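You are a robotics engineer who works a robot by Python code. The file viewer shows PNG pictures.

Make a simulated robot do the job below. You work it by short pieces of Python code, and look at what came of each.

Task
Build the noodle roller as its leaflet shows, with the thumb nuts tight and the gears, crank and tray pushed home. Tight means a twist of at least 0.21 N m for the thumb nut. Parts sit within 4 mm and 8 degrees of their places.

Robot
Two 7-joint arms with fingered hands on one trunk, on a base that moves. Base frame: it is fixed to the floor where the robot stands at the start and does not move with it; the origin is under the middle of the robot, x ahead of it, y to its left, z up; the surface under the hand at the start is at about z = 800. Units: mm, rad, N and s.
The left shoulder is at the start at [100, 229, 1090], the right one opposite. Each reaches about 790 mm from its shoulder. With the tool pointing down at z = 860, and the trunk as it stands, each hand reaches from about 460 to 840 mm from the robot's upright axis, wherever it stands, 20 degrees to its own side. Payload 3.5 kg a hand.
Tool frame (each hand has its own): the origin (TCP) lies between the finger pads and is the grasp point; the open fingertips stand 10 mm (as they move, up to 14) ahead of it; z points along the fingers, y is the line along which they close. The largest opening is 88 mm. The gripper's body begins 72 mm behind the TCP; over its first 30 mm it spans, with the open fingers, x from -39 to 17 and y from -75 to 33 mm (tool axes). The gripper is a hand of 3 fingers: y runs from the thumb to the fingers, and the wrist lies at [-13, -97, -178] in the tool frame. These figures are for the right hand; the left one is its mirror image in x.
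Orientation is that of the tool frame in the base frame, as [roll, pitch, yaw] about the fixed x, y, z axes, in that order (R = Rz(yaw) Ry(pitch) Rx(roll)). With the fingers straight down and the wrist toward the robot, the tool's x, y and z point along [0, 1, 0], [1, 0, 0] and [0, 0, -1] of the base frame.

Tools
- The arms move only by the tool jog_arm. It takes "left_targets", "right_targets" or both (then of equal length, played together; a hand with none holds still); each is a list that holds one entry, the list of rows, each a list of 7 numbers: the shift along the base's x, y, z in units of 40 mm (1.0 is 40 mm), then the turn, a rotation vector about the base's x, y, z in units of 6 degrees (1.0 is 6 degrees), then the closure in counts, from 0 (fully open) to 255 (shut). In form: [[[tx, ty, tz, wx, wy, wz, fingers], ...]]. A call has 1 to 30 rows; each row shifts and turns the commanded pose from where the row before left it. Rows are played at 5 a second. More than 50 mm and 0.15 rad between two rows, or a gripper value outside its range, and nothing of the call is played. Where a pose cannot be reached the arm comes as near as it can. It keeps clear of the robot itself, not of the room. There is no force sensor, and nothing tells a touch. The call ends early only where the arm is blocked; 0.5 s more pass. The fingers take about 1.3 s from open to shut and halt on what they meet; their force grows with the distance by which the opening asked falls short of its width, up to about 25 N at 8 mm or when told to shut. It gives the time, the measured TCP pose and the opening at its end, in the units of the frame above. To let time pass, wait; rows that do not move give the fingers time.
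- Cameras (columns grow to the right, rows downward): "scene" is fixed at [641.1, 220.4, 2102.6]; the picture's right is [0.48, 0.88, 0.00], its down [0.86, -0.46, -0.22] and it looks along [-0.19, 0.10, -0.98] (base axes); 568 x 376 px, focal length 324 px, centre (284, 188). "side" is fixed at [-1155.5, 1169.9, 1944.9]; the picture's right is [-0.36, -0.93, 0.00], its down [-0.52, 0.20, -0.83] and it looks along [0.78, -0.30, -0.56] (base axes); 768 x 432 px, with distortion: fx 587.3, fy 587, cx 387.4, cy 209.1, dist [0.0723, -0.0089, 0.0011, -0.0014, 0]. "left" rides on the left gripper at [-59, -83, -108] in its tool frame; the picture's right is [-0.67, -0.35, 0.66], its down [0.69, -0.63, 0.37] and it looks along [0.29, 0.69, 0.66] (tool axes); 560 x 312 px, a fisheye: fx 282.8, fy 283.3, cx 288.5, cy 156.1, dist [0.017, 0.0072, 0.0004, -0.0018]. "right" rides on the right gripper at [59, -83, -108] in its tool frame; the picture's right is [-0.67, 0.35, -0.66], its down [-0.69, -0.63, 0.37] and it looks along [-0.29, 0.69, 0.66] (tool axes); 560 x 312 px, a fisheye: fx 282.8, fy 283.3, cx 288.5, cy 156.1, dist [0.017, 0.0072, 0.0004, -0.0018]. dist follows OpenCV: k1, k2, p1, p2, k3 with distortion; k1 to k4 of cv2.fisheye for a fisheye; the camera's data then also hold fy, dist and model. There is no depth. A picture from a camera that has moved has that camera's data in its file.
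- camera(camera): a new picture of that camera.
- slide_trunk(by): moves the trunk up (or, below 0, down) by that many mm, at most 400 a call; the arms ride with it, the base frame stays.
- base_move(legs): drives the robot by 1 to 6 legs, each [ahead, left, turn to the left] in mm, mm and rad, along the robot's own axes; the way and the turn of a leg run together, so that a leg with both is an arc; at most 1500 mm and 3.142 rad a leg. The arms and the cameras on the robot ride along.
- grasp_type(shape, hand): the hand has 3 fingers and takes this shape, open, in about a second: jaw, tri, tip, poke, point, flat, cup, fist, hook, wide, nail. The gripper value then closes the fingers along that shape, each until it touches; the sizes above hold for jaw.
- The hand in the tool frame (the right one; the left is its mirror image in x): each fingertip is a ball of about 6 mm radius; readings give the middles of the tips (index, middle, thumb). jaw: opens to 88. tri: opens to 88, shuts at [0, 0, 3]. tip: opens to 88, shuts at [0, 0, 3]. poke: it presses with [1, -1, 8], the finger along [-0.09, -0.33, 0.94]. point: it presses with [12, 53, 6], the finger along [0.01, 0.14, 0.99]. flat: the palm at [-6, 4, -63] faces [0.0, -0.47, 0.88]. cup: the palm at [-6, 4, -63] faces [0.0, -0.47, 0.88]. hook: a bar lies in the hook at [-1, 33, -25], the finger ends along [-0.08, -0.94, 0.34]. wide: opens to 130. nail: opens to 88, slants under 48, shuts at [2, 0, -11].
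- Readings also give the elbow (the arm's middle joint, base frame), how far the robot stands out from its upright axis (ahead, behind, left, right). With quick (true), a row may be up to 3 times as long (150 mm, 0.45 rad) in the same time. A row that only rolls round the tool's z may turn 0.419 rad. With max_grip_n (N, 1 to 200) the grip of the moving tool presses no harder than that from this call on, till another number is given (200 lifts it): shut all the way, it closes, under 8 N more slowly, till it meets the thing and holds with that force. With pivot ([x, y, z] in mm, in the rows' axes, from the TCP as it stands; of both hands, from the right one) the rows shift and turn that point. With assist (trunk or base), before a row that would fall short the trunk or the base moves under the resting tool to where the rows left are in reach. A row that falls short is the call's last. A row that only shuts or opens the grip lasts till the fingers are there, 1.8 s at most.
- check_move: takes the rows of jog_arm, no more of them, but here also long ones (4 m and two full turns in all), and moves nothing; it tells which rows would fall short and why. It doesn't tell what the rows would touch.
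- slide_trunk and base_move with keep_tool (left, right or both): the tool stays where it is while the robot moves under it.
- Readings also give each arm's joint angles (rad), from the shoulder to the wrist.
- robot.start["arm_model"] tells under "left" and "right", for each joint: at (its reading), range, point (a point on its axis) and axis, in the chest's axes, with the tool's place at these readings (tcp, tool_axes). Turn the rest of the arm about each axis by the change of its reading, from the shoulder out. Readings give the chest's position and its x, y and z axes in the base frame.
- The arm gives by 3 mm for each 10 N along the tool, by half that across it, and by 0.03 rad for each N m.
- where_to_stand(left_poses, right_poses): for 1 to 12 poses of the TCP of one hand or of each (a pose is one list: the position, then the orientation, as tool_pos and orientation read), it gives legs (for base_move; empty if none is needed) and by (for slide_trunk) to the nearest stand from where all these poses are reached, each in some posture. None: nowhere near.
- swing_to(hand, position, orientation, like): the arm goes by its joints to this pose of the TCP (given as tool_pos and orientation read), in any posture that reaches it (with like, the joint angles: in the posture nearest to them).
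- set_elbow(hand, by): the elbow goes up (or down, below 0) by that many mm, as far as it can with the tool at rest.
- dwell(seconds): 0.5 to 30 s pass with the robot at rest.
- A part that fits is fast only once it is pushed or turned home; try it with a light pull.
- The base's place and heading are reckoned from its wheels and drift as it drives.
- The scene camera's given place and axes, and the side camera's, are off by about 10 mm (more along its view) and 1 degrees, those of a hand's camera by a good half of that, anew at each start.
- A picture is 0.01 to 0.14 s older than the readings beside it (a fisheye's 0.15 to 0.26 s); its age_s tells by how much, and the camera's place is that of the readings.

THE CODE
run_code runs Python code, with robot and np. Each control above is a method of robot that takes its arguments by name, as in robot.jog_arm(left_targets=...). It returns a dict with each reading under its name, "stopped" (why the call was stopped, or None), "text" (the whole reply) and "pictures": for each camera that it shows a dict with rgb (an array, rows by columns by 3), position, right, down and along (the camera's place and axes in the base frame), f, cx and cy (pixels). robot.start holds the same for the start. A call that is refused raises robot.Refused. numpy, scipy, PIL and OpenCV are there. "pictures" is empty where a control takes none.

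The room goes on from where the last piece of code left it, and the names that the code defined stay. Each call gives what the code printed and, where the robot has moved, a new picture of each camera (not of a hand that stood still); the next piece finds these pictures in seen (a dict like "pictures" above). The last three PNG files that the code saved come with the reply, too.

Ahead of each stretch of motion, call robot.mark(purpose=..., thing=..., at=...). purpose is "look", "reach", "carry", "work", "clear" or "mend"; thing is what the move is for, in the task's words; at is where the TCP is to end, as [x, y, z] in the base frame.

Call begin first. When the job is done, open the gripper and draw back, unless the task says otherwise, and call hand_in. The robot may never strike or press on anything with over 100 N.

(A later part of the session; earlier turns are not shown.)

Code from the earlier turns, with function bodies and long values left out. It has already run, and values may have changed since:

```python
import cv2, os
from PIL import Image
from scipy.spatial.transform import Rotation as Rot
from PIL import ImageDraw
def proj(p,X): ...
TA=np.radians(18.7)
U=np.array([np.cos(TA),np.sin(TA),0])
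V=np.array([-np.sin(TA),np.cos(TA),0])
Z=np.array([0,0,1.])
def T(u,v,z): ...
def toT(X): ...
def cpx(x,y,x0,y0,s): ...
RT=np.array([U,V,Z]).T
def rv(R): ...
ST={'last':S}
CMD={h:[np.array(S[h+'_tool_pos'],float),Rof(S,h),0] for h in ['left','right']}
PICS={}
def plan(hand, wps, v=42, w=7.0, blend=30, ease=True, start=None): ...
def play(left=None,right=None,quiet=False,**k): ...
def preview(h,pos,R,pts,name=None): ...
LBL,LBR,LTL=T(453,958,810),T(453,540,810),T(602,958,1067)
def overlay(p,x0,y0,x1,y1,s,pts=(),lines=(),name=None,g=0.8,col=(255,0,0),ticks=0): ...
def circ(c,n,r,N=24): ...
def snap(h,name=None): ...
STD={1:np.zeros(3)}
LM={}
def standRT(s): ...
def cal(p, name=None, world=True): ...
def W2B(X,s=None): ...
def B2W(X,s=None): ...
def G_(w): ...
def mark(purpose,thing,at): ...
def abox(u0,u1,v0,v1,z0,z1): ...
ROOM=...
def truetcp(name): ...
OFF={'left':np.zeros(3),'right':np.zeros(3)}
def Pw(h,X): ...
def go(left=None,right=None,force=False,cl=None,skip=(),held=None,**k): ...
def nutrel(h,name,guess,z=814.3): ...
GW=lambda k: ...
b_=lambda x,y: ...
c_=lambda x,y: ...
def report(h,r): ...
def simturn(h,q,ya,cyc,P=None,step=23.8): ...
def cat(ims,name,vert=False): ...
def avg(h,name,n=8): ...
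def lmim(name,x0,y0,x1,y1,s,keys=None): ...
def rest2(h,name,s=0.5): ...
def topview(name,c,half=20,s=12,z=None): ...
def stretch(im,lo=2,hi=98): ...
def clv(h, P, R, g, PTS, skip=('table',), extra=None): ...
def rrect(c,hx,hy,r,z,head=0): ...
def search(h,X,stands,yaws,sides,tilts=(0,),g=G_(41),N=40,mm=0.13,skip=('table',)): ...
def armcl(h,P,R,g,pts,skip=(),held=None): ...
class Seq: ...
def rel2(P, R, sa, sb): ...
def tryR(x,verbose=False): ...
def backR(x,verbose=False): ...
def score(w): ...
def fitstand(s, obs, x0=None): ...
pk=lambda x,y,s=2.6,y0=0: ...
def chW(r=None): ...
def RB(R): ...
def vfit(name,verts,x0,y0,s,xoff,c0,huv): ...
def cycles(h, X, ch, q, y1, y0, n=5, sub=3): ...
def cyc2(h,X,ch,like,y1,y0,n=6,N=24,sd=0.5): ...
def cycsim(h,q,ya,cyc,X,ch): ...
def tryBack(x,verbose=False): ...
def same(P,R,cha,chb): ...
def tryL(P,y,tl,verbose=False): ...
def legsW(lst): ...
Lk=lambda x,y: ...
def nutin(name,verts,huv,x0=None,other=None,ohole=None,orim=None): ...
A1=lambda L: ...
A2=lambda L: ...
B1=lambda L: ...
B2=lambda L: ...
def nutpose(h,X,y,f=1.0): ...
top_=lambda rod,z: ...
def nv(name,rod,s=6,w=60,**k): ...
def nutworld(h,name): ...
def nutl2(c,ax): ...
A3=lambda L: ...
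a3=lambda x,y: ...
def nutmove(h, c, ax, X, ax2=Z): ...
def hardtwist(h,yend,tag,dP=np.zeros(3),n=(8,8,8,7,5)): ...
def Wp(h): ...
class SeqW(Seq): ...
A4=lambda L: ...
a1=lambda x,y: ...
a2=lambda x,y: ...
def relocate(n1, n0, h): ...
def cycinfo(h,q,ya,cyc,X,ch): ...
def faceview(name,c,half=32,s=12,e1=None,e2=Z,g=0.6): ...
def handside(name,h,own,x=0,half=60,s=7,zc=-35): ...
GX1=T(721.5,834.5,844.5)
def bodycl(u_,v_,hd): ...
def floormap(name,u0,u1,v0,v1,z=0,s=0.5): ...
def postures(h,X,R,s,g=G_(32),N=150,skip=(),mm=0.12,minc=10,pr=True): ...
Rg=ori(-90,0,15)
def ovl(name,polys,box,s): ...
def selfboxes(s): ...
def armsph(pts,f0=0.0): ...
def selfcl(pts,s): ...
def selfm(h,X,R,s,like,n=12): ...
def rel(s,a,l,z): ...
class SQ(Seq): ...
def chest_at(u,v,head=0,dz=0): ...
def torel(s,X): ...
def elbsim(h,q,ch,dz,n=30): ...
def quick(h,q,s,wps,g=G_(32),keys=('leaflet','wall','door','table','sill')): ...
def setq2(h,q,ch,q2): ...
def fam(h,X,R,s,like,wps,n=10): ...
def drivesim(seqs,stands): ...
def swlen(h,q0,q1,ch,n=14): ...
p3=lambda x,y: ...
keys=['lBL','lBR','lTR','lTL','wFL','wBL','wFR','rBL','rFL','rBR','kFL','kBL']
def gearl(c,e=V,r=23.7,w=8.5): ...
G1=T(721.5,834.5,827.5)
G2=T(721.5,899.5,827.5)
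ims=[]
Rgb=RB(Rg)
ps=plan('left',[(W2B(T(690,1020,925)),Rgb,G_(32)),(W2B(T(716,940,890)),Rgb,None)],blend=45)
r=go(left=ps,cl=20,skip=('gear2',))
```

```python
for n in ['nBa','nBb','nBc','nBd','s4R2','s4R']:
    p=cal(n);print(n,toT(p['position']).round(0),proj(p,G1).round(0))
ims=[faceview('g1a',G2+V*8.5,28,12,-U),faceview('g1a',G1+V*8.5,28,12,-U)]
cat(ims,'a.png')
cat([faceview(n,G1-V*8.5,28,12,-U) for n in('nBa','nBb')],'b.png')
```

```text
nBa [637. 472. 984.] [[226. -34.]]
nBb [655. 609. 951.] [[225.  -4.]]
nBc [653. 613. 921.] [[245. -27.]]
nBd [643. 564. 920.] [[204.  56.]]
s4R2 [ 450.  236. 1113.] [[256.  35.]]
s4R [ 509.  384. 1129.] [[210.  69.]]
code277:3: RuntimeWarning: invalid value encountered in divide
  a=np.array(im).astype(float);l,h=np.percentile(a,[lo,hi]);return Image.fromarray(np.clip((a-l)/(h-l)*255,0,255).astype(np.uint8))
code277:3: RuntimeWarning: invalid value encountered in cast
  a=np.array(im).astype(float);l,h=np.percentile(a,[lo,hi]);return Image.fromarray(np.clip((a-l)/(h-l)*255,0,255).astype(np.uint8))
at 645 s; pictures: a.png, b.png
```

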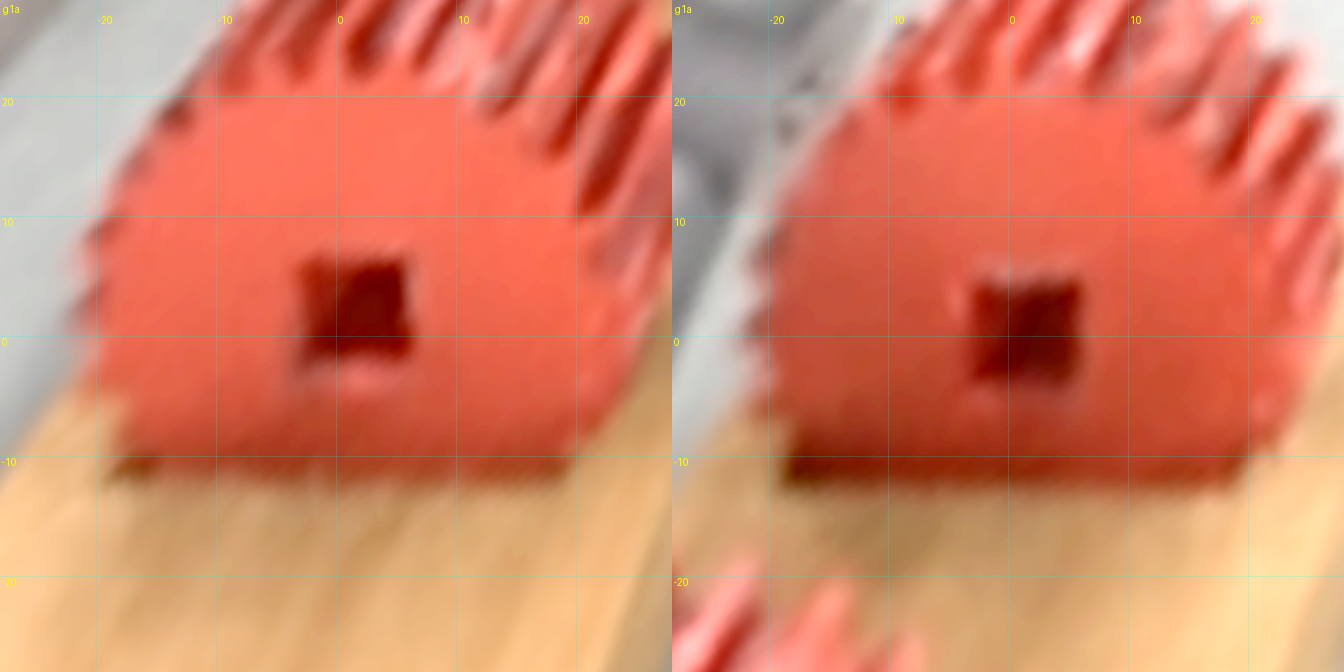

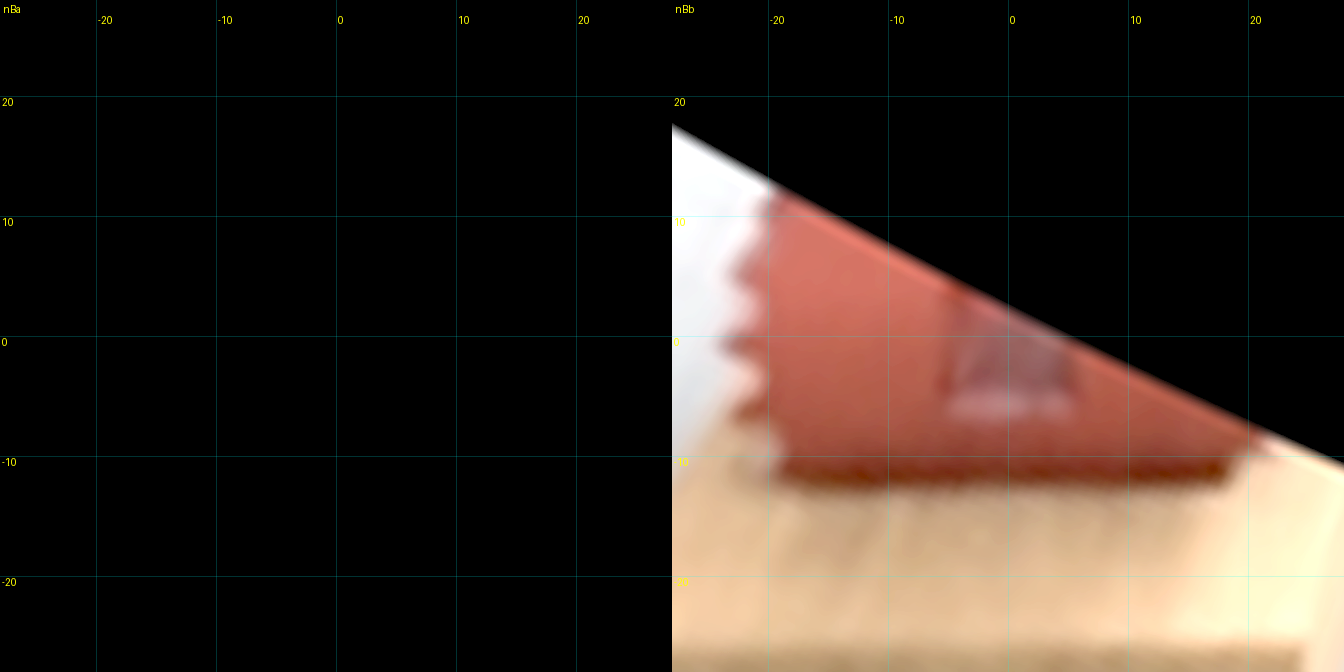

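```python
def fv(name,c,half=28,s=12,e1=None,ch=None,g=0.6,lo=0.5,hi=99,lines=(),e2=Z):
    p=cal(name);n=int(2*half*s);gg=(np.arange(n)-(n-1)/2)/s;e1=-U if e1 is None else e1
    X=c+gg[None,:,None]*e1-gg[:,None,None]*e2
    uv=proj(p,X.reshape(-1,3)).reshape(n,n,2).astype(np.float32)
    im=cv2.remap(p['rgb'].astype(np.float32),uv[...,0],uv[...,1],cv2.INTER_CUBIC).clip(0,255)
    if ch is not None: im=np.repeat(im[...,ch:ch+1],3,2)
    im=(im/255.)**g;l,h_=np.percentile(im,[lo,hi]);im=Image.fromarray(np.clip((im-l)/max(h_-l,1e-6)*255,0,255).astype(np.uint8));d=ImageDraw.Draw(im,'RGBA');d.text((3,3),name,fill=(255,255,0))
    st=10 if half>15 else 5
    for k in range(-(int(half)//st)*st,int(half)+1,st):
        d.line([n/2+k*s,0,n/2+k*s,n],fill=(0,255,255,45));d.line([0,n/2+k*s,n,n/2+k*s],fill=(0,255,255,45));d.text((n/2+k*s+2,14),str(k),fill=(255,255,0));d.text((2,n/2-k*s),str(k),fill=(255,255,0))
    nrm=np.cross(e1,e2)
    for Lx in lines:
        Lx=np.array(Lx,float);o=p['position'];t=((c-o)@nrm)/((Lx-o)@nrm);Y=o+(Lx-o)*t[:,None]-c
        d.line([(n/2+(y@e1)*s,n/2-(y@e2)*s) for y in Y],fill=(0,255,0,220))
    return im
cat([fv('nBd',G1-V*8.5,12,20),fv('g1a',G2+V*8.5-U*1.5+Z,12,20),fv('g1a',G1+V*8.5-U*1.5,12,20)],'a.png')
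cat([fv('nBd',G1-V*8.5,28,12),fv('g1a',G2+Z*22,28,12,-U,e2=-V)],'b.png')
```

```text
at 645 s; pictures: a.png, b.png
```

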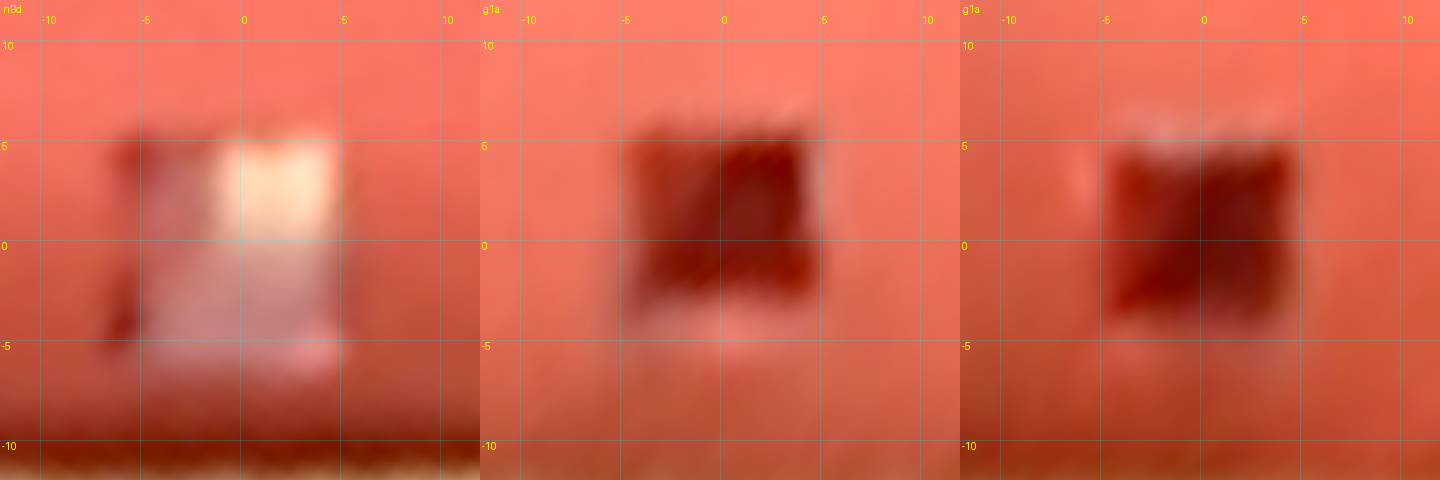

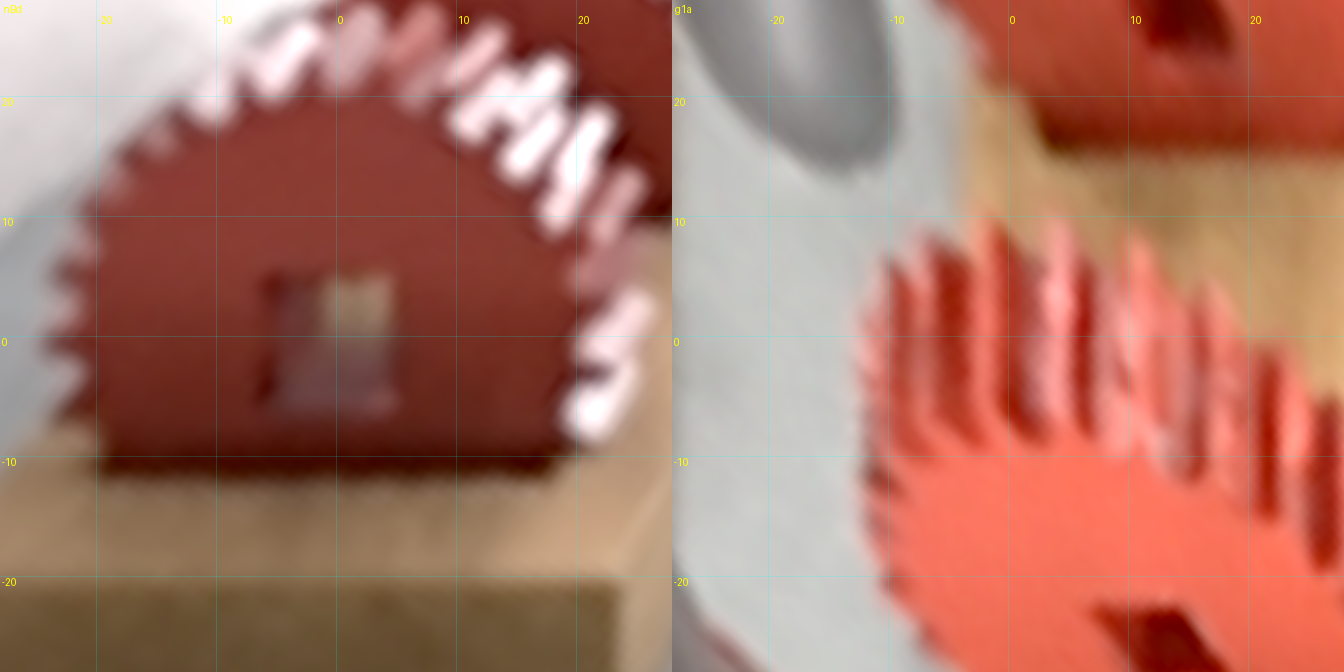

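```python
ROOM['gear1']=abox(698,745,827,844,816,851)
def pinch(h,Gc,R,up=14.5):
    sx=1 if h=='left' else -1
    return Gc+Z*up-R@np.array([1*sx,0,2.7])
G1=T(721,835.7,827.5)
Xg=pinch('left',G1,Rg);print(toT(Xg))
OFF['left']=T(-0.5,2,0)
ps=plan('left',[(Pw('left',T(720,875,886)),Rgb,None),(Pw('left',Xg+Z*24),Rgb,None)],blend=25)
r=go(left=ps,cl=4)
rest2('left','g1b');avg('left','g1b',8)
overlay(cal('g1b'),260,140,440,312,6,lines=gearl(G1,w=8.2)+gearl(G2,w=8.2),name='a.png',col=(0,255,0),g=0.6)
cat([fv('g1b',G1+V*8.2,28,12),fv('g1b',G1+Z*23,28,12,-U,e2=-V)],'b.png')
```

```text
[719.33526275 835.7        844.34918069]
left ok rows 4 min margin 0.87 j2 row 3 err 0.0 camgap 101 max dq 0.21 elbow zmin 1012 end elb [ 633. 1213. 1045.] q [ 0.77  0.47 -0.29  1.04  0.77 -1.14  0.14]
  clear: [('gear1', (13, 'thumb', 3)), ('gear2', (23, 'thumb', 2)), ('sill', (31, 'wrist', 2)), ('leaflet', (37, 'wrist', 2))]
t 646.5 stopped None base [-201.3, 1340.6, -0.904] chest [-207.6, 1350.5, 1228.6]
left T [731.3 829.1 868.9] err [0.3 2.4 0.6] rot err [ 0.14  0.16 -0.13] w 33.3 elb [ 646. 1212. 1044.] q [ 0.76  0.48 -0.29  1.08  0.78 -1.16  0.15]
left settled [720.4 835.7 870.8] err [0.5 2.  2.4] [-0.13 -0.03 -0.13]
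at 647 s; pictures: scene, left, side, a.png, b.png
```

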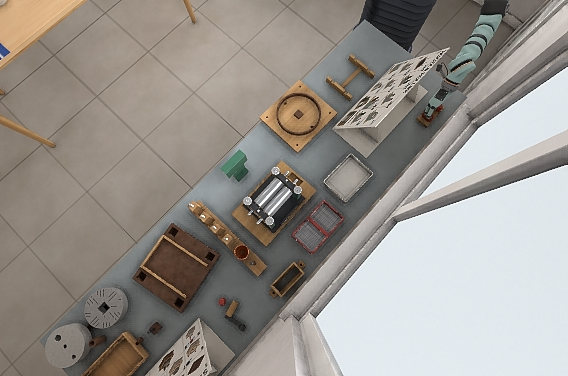

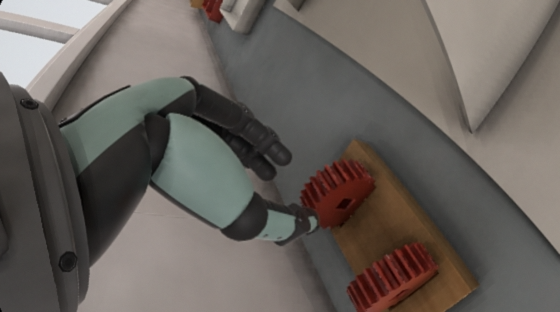

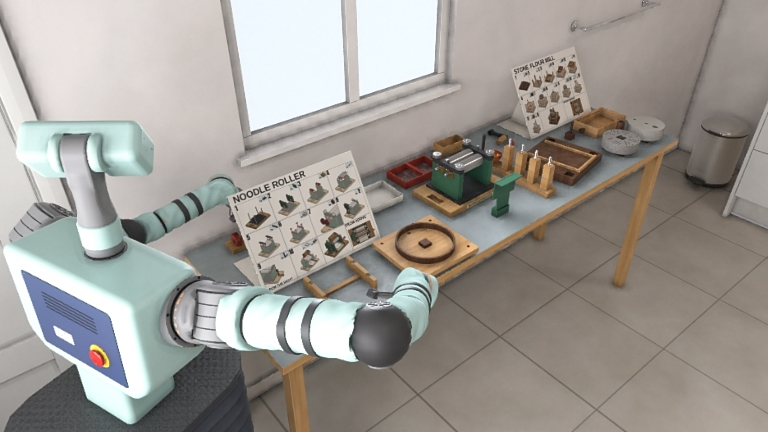

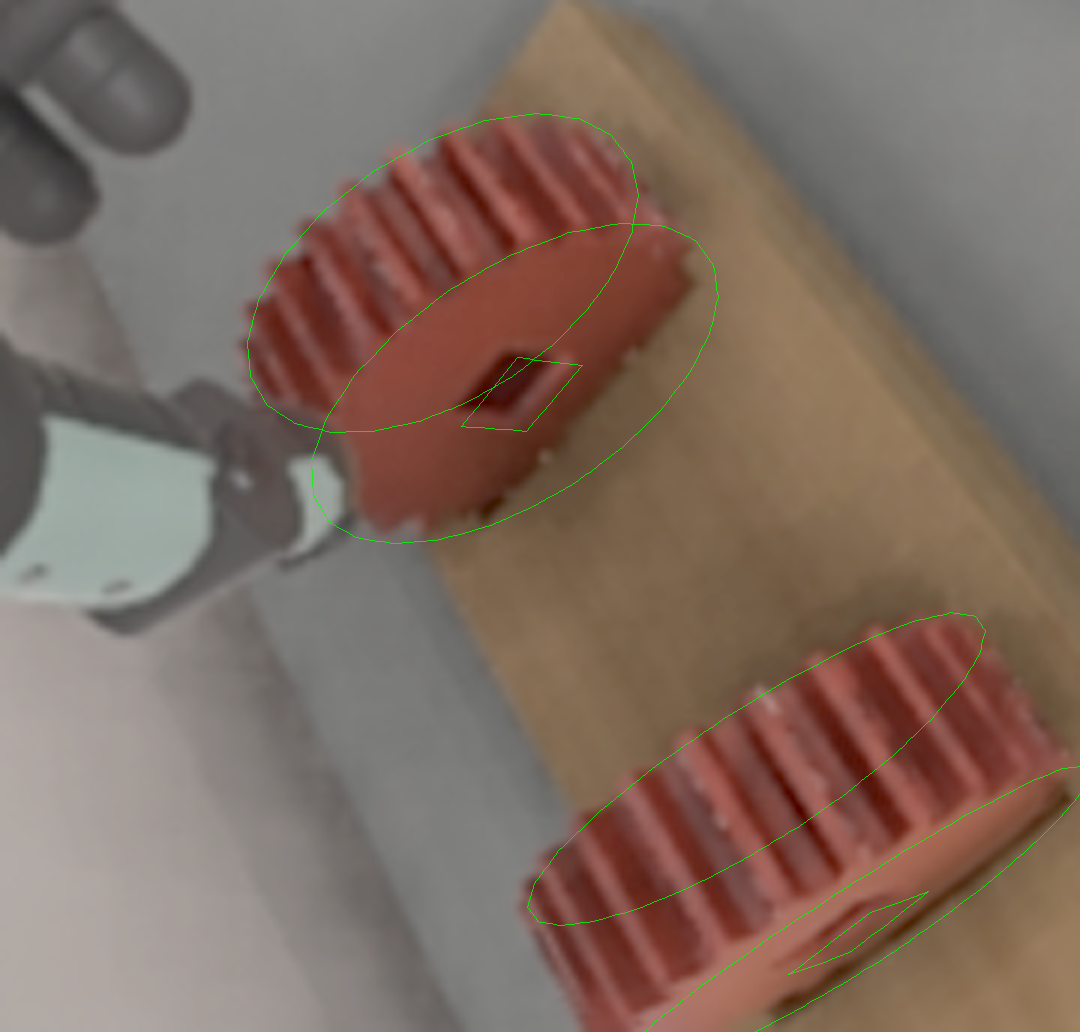

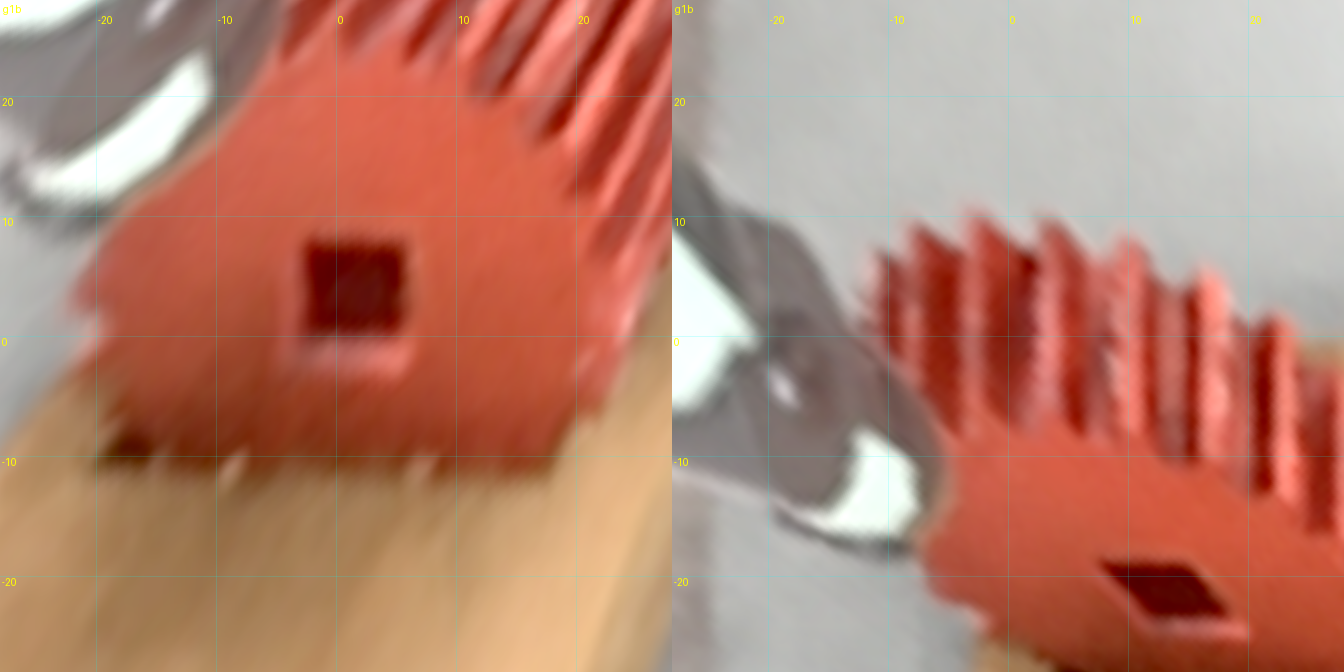

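```python
G1=T(721.8,834.6,827.5);Xg=pinch('left',G1,Rg)
Pt,Rt=truetcp('g1b');d=Xg-Pt;P=CMD['left'][0]+standRT(6)[0].T@d+Z*0.8
r=play(left=[(P+Z*10,Rgb,G_(30)),(P,Rgb,G_(28))],quiet=True)
rest2('left','g1c')
r=play(left=[(P,Rgb,G_(6))],quiet=True,max_grip_n=12);report('left',r);print(r['left_fingertips'])
snap('left','g1d')
mark('carry','gear',P+Z*30)
r=play(left=[(P+Z*6,Rgb,G_(6)),(P+Z*18,Rgb,G_(6)),(P+Z*32,Rgb,G_(6))],quiet=True);report('left',r)
rest2('left','g1e');avg('left','g1e',8)
cat([overlay(cal(n),230,140,400,312,4,g=0.6) for n in('g1c','g1e')],'a.png')
```

```text
left settled [721.5 834.  843.3] err [1.9 1.4 0.6] [-0.08  0.06 -0.14]
t 650.1 err [1.4 0.5 1. ] rz -0.12 w 17.3 tips x [-6.6  9.3  0.6] (array([1.9, 2.4]), 13.1) q [ 0.76  0.46 -0.31  0.98  0.74 -1.05  0.1 ] None
[[-6.6, 12.4, 3.2], [9.3, 13.2, 1.7], [0.6, -10.7, 1.3]]
t 651.1 err [2.4 2.2 0.1] rz -0.12 w 16.9 tips x [-5.4  9.3  0.8] (array([3.3, 1.1]), 13.5) q [ 0.76  0.48 -0.28  1.09  0.78 -1.18  0.15] None
left settled [721.  834.3 875. ] err [1.3 1.7 0.3] [-0.04  0.01 -0.11]
at 652 s; pictures: scene, left, side, a.png
```

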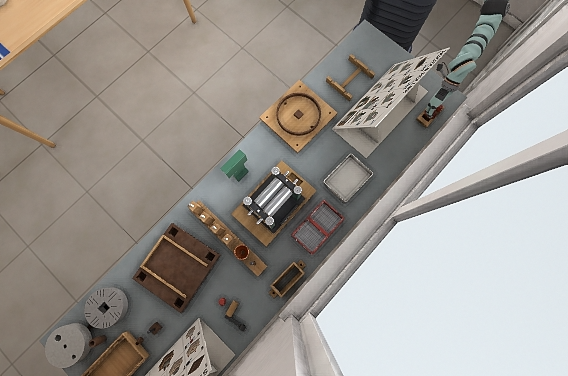

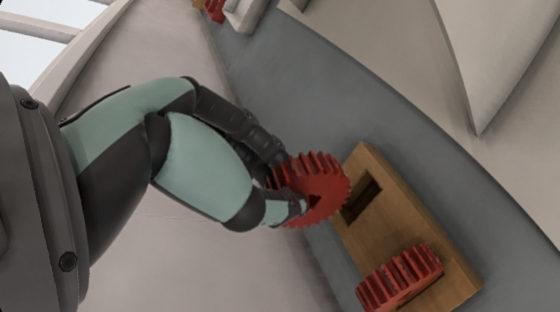

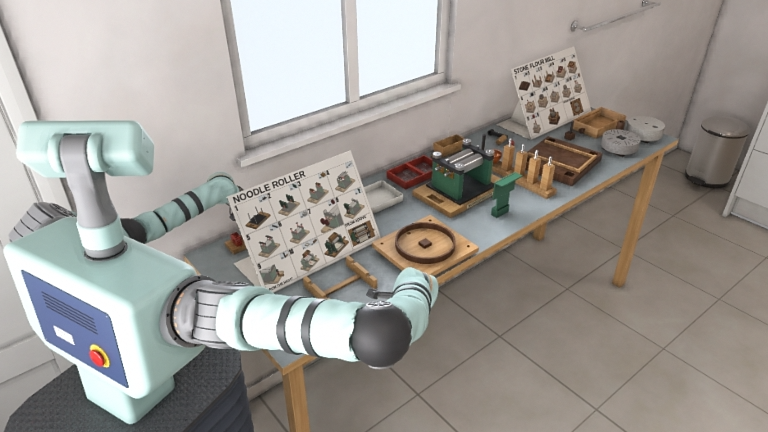

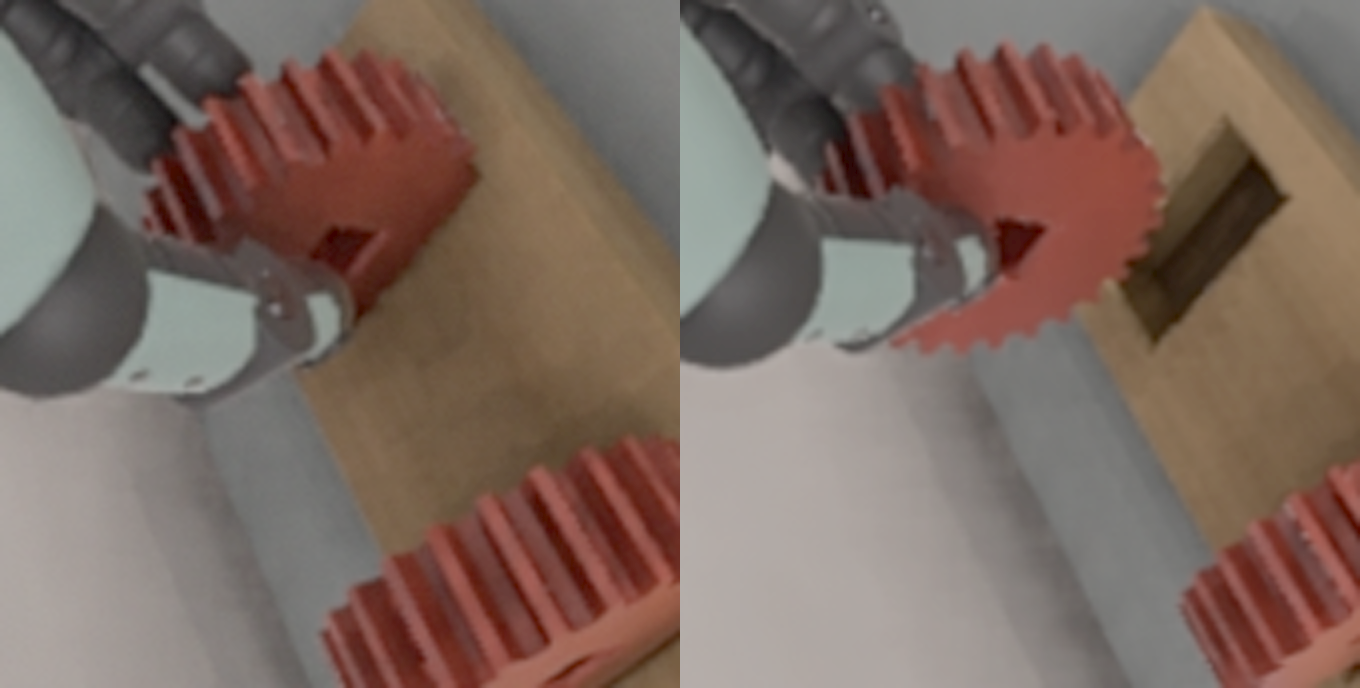

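```python
GD=dict(rt=23.8,rr=20.6,wt=1.8,wr=2.6,t=17.5,N=26,hole=10.8,ch=1.0)
def gprof(D):
    o=[]
    for k in range(D['N']):
        a=2*np.pi*k/D['N'];e=np.array([np.cos(a),np.sin(a)]);n=np.array([-e[1],e[0]])
        o+=[e*D['rr']-n*D['wr']/2,e*D['rt']-n*D['wt']/2,e*D['rt']+n*D['wt']/2,e*D['rr']+n*D['wr']/2]
    return np.array(o)
def gpts(c,R,D,side):  # gear frame: x horizontal, y axis, z up
    pr=gprof(D);return c+np.c_[pr[:,0],np.full(len(pr),side*D['t']/2),pr[:,1]]@R.T
def gsq(c,R,w,y): return c+np.array([[a*w/2,y,b*w/2] for a,b in((1,1),(1,-1),(-1,-1),(-1,1))])@R.T
def grender(p,c,R,D,box,S=6):
    x0,y0,x1,y1=box;f=lambda X:np.round(((proj(p,X)-[x0,y0]+0.5)*S-0.5)*16).astype(np.int32)
    A=f(gpts(c,R,D,1));B=f(gpts(c,R,D,-1));m=np.zeros(((y1-y0)*S,(x1-x0)*S),np.uint8)
    for Q in(A,B): cv2.fillPoly(m,[Q],255,cv2.LINE_AA,4)
    for i in range(len(A)): cv2.fillConvexPoly(m,np.array([A[i-1],A[i],B[i],B[i-1]]),255,cv2.LINE_AA,4)
    sd=np.sign((p['position']-c)@R[:,1]);h1=np.zeros_like(m);h2=np.zeros_like(m);h3=np.zeros_like(m)
    cv2.fillConvexPoly(h1,f(gsq(c,R,D['hole'],sd*D['t']/2)),255,cv2.LINE_AA,4);cv2.fillConvexPoly(h2,f(gsq(c,R,D['hole']-2*D['ch'],sd*(D['t']/2-D['ch']))),255,cv2.LINE_AA,4)
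    dn=lambda m:cv2.resize(m.astype(np.float32)/255,(x1-x0,y1-y0),interpolation=cv2.INTER_AREA)
    return dn(m),dn(np.minimum(h1,h2))
def redness(p):
    a=p['rgb'].astype(np.float32);return (a[...,0]-a[...,1]*1.25-0.6*(a[...,1]-a[...,2]))
def glines(c,R,D=None):
    D=D or GD;return [np.vstack([gpts(c,R,D,s),gpts(c,R,D,s)[:1]]) for s in(1,-1)]+[np.vstack([gsq(c,R,D['hole'],s*D['t']/2)]*2)[:5] for s in(1,-1)]
def gov(name,c,R,w=55,s=7,D=None,extra=(),g=0.6):
    p=cal(name);uv=proj(p,c)[0];x0,y0=int(np.clip(uv[0]-w,0,560-2*w)),int(np.clip(uv[1]-w,0,312-2*w))
    im=stretch(overlay(p,x0,y0,x0+2*w,y0+2*w,s,g=g),0.3,99.7);d=ImageDraw.Draw(im,'RGBA');d.text((3,3),'%s %d %d x%d'%(name,x0,y0,s),fill=(255,255,0))
    sd=np.sign((p['position']-c)@R[:,1]);Ls=glines(c,R,D);Ls=[Ls[0],Ls[1],Ls[2 if sd>0 else 3]]
    for Lx in list(Ls)+list(extra): d.line([tuple(a) for a in (proj(p,np.array(Lx))-[x0,y0]+.5)*s-.5],fill=(0,255,0,170))
    return im
a=[np.clip(redness(PICS[n])*4+100,0,255).astype(np.uint8)[100:312,230:460] for n in('g1b','g1c','g1e')]
Image.fromarray(np.hstack(a)).resize((1380,424)).save('a.png')
Pc,Rc=truetcp('g1c');Pe,Re=truetcp('g1e')
cat([gov('g1c',G1,RT),gov('g1e',Pe+Re@Rc.T@(G1-Pc),Re@Rc.T@RT)],'b.png')
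```

```text
at 652 s; pictures: a.png, b.png
```

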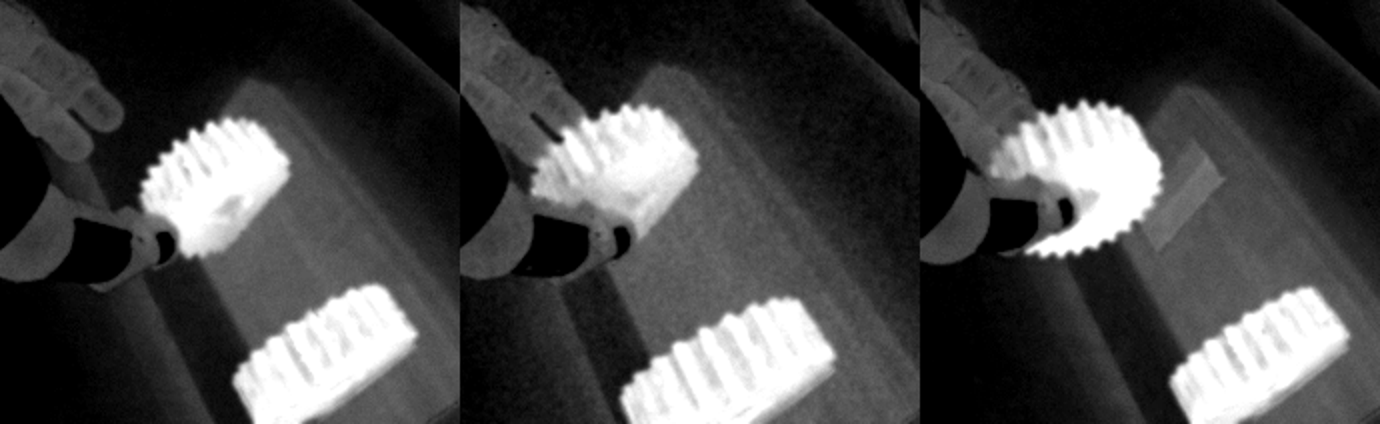

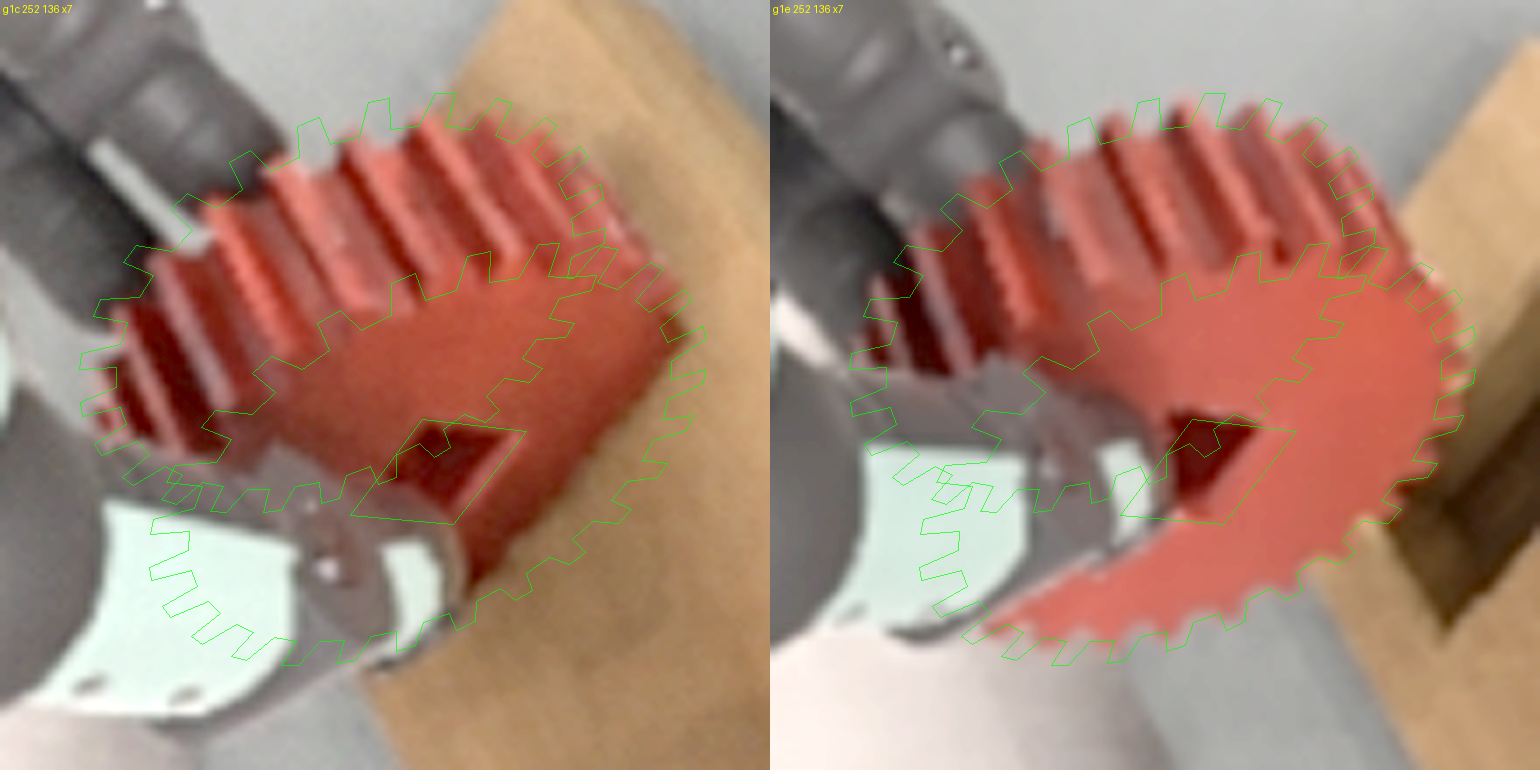

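```python
def redmask(p,box):
    x0,y0,x1,y1=box;a=p['rgb'][y0:y1,x0:x1].astype(np.float32);rd=redness(p)[y0:y1,x0:x1];n=rd/(a[...,0]+10)
    core=n>0.3;bg=n<0.08
    core_e=cv2.erode(core.astype(np.uint8),np.ones((3,3),np.uint8)).astype(np.float32);bg_e=cv2.erode(bg.astype(np.uint8),np.ones((3,3),np.uint8)).astype(np.float32)
    G=lambda m:cv2.GaussianBlur(m,(0,0),2.0);w1=G(core_e);w0=G(bg_e)
    F=G(rd*core_e)/(w1+1e-6);B=G(rd*bg_e)/(w0+1e-6);m=np.clip((rd-B)/np.maximum(F-B,8),0,1)
    m=np.where(w0<0.01,1,np.where(w1<0.01,0,m));m=np.where(core_e>0,1,np.where(bg_e>0,0,m))
    return m.astype(np.float32),a[...,0]
def polymask(box,polys):
    x0,y0,x1,y1=box;m=np.zeros((y1-y0,x1-x0),np.uint8)
    for P in polys: cv2.fillPoly(m,[np.round(np.array(P)-[x0,y0]).astype(np.int32)],1)
    return m
def gfit(obs,c,R,D=None,free=(),prior=None,verbose=True,hole=True):
    # obs: list of (picture name, occluder polygons)
    D=dict(D or GD);data=[]
    for name,occ in obs:
        p=cal(name);uv=proj(p,np.vstack([gpts(c,R,D,1),gpts(c,R,D,-1)]));box=(max(int(uv[:,0].min())-9,0),max(int(uv[:,1].min())-9,0),min(int(uv[:,0].max())+10,560),min(int(uv[:,1].max())+10,312))
        m,Rc_=redmask(p,box);w=1-polymask(box,occ);data.append([p,box,cv2.GaussianBlur(m,(0,0),0.6),w,Rc_])
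    def un(x):
        D2=dict(D)
        for k,v in zip(free,x[6:]): D2[k]=D[k]+v
        return c+R@x[:3],R@Rot.from_rotvec(x[3:6]/25).as_matrix(),D2
    def rs_(x,sg):
        c2,R2,D2=un(x);o=[]
        for p,box,m,w,Rc_ in data:
            a,hm=grender(p,c2,R2,D2,box);d=cv2.GaussianBlur(a,(0,0),0.9)-m
            o.append(cv2.GaussianBlur(d*w,(0,0),sg)[w>0] if sg else d[w>0])
        if prior is not None: o.append(prior(c2,R2))
        return np.concatenate(o)
    x=np.zeros(6+len(free))
    for sg in(2.0,0.8,0):
        for it in range(5):
            r0=rs_(x,sg);J=np.array([(rs_(x+e*0.15,sg)-rs_(x-e*0.15,sg))/0.3 for e in np.eye(len(x))]).T
            W=1/(1+(r0/0.35)**2)
            if prior is not None: W[-len(prior(c,R)):]=1
            H=J.T@(J*W[:,None]);dx=-np.linalg.solve(H+1e-3*np.eye(len(x)),J.T@(W*r0));x=x+np.clip(dx,-1.5,1.5)
            if np.abs(dx).max()<0.02: break
    c2,R2,D2=un(x);sd=np.sqrt(np.diag(np.linalg.inv(H+1e-6*np.eye(len(x)))))*0.25
    if verbose: print('gfit c',toT(c2).round(2),'rot(u,v,z)',np.degrees(RT.T@rv(R2@RT.T)).round(1),'sd',sd.round(2),'cost %.1f'%(r0**2).sum(),{k:round(D2[k],2) for k in free})
    return c2,R2,D2
def inhand(name,c,R):
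    Pt,Rt=truetcp(name);return Rt.T@(c-Pt),Rt.T@R
def ofhand(name,ih):
    Pt,Rt=truetcp(name);return Pt+Rt@ih[0],Rt@ih[1]
THL=[[cpx(x-770,y,252,136,7) for x,y in[(770,360),(900,355),(1000,338),(1060,372),(1150,392),(1180,440),(1185,510),(1150,560),(1080,590),(1000,635),(930,660),(770,660)]]]
GD.update(rt=23.4,wt=1.5,wr=3.2,t=18)
c,R,D=gfit([('g1e',THL)],Pe+Re@Rc.T@(G1-Pc),Re@Rc.T@RT,free=('t','rr','wt','wr'))
print([np.round(a,2) for a in inhand('g1e',c,R)])
cat([gov('g1e',c,R,D=D,s=9)],'b.png')
```

```text
gfit c [721.65 833.52 858.77] rot(u,v,z) [ 2.9  2.9 -4.6] sd [0.17 0.22 0.25 0.18 0.1  0.14 0.21 0.14 0.16 0.34] cost 76.8 {'t': np.float64(19.19), 'rr': np.float64(21.35), 'wt': np.float64(-0.07), 'wr': np.float64(-0.66)}
[array([-3.52,  0.74, 15.86]), array([[ 0.95,  0.09,  0.31],
       [ 0.08, -1.  ,  0.05],
       [ 0.31, -0.03, -0.95]])]
at 652 s; pictures: b.png
```

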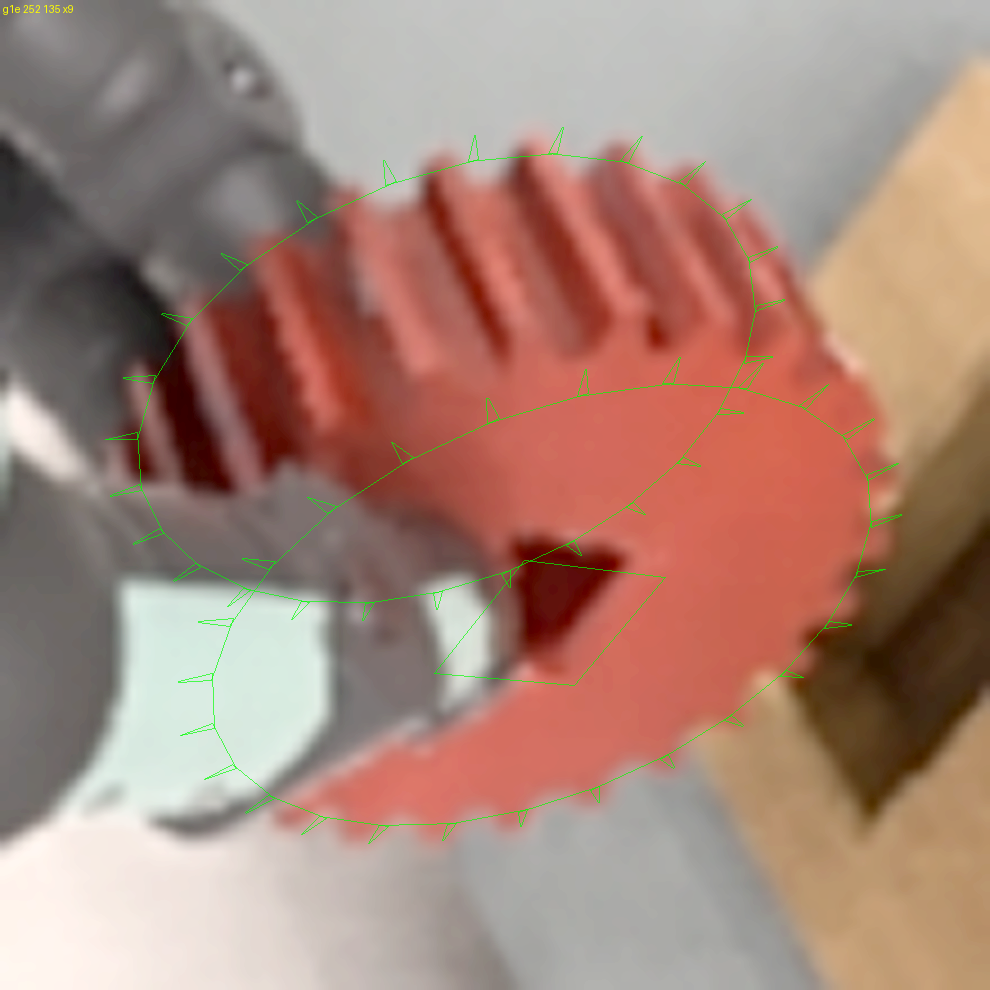

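```python
c0=Pe+Re@Rc.T@(G1-Pc)
cat([fv('g1e',c0+V*7.2,28,16,U),fv('nBd',G1-V*8.5,28,16,U)],'a.png')
```

```text
at 652 s; pictures: a.png
```

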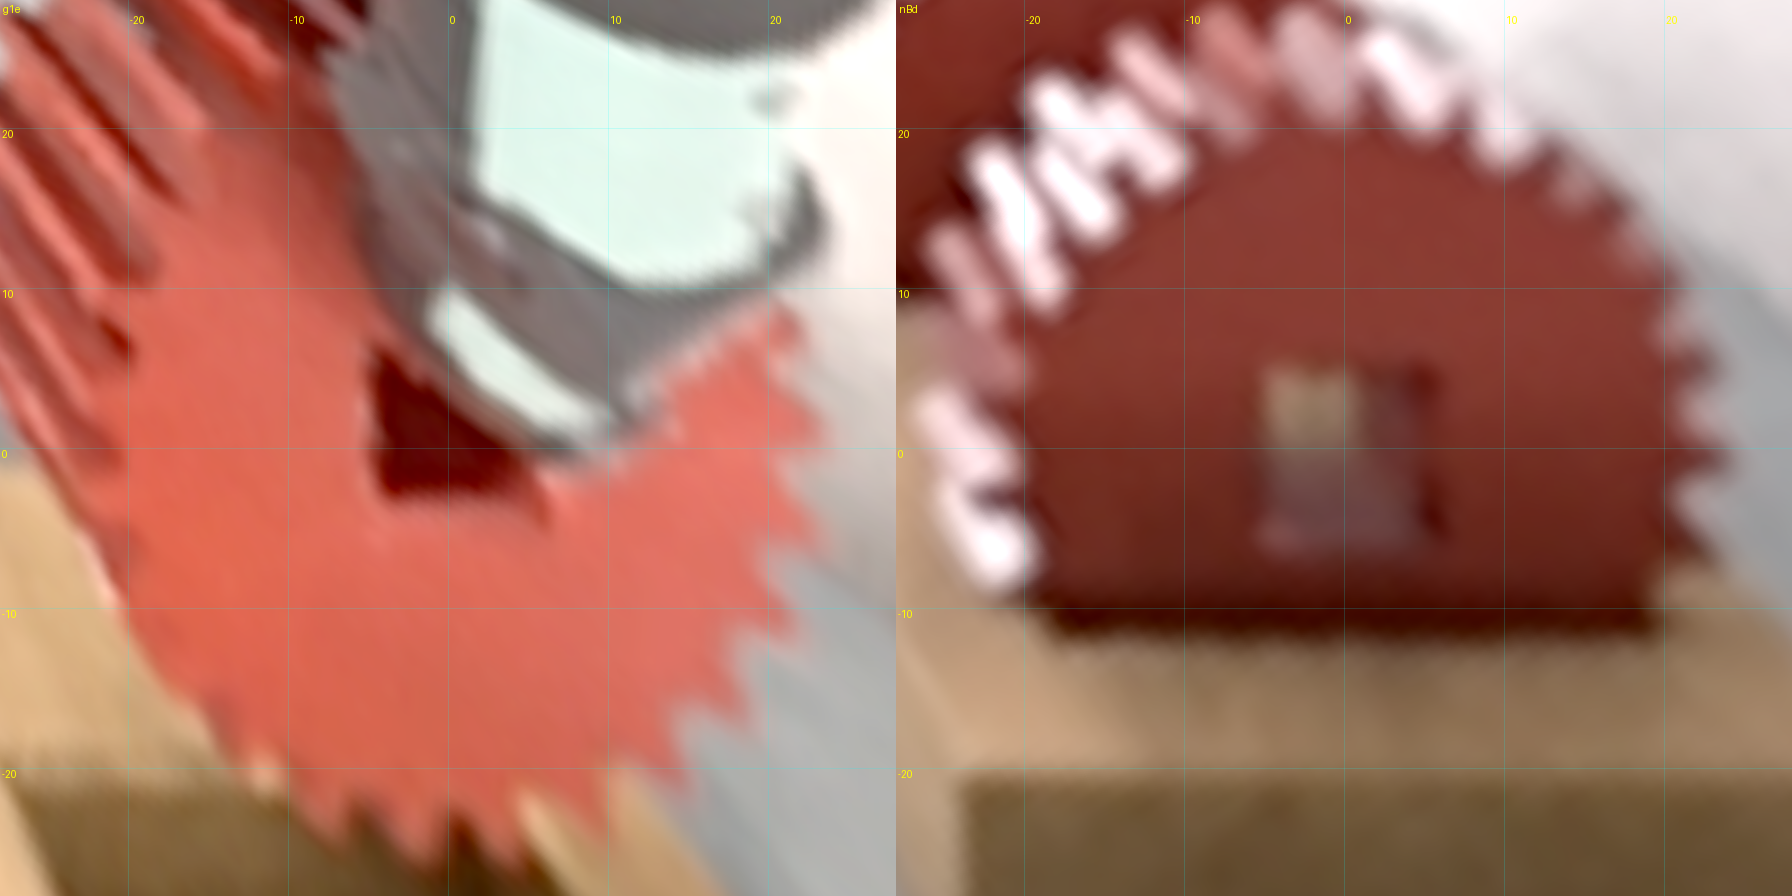

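```python
GD.update(N=25,rt=23.5,rr=20.6,wt=1.5,wr=3.0,t=17.5)
c,R,D=gfit([('g1e',THL)],c0,Re@Rc.T@RT,free=('t','rr','wt','wr'))
print([np.round(a,2) for a in inhand('g1e',c,R)])
cat([gov('g1e',c,R,D=D,s=9)],'b.png')
```

```text
gfit c [722.01 833.57 858.48] rot(u,v,z) [ 4.5  0.5 -2.8] sd [0.14 0.19 0.21 0.17 0.07 0.13 0.22 0.12 0.14 0.27] cost 29.3 {'t': np.float64(16.24), 'rr': np.float64(20.71), 'wt': np.float64(2.16), 'wr': np.float64(3.06)}
[array([-3.25,  0.69, 16.24]), array([[ 0.96,  0.07,  0.27],
       [ 0.05, -1.  ,  0.08],
       [ 0.27, -0.06, -0.96]])]
at 652 s; pictures: b.png
```

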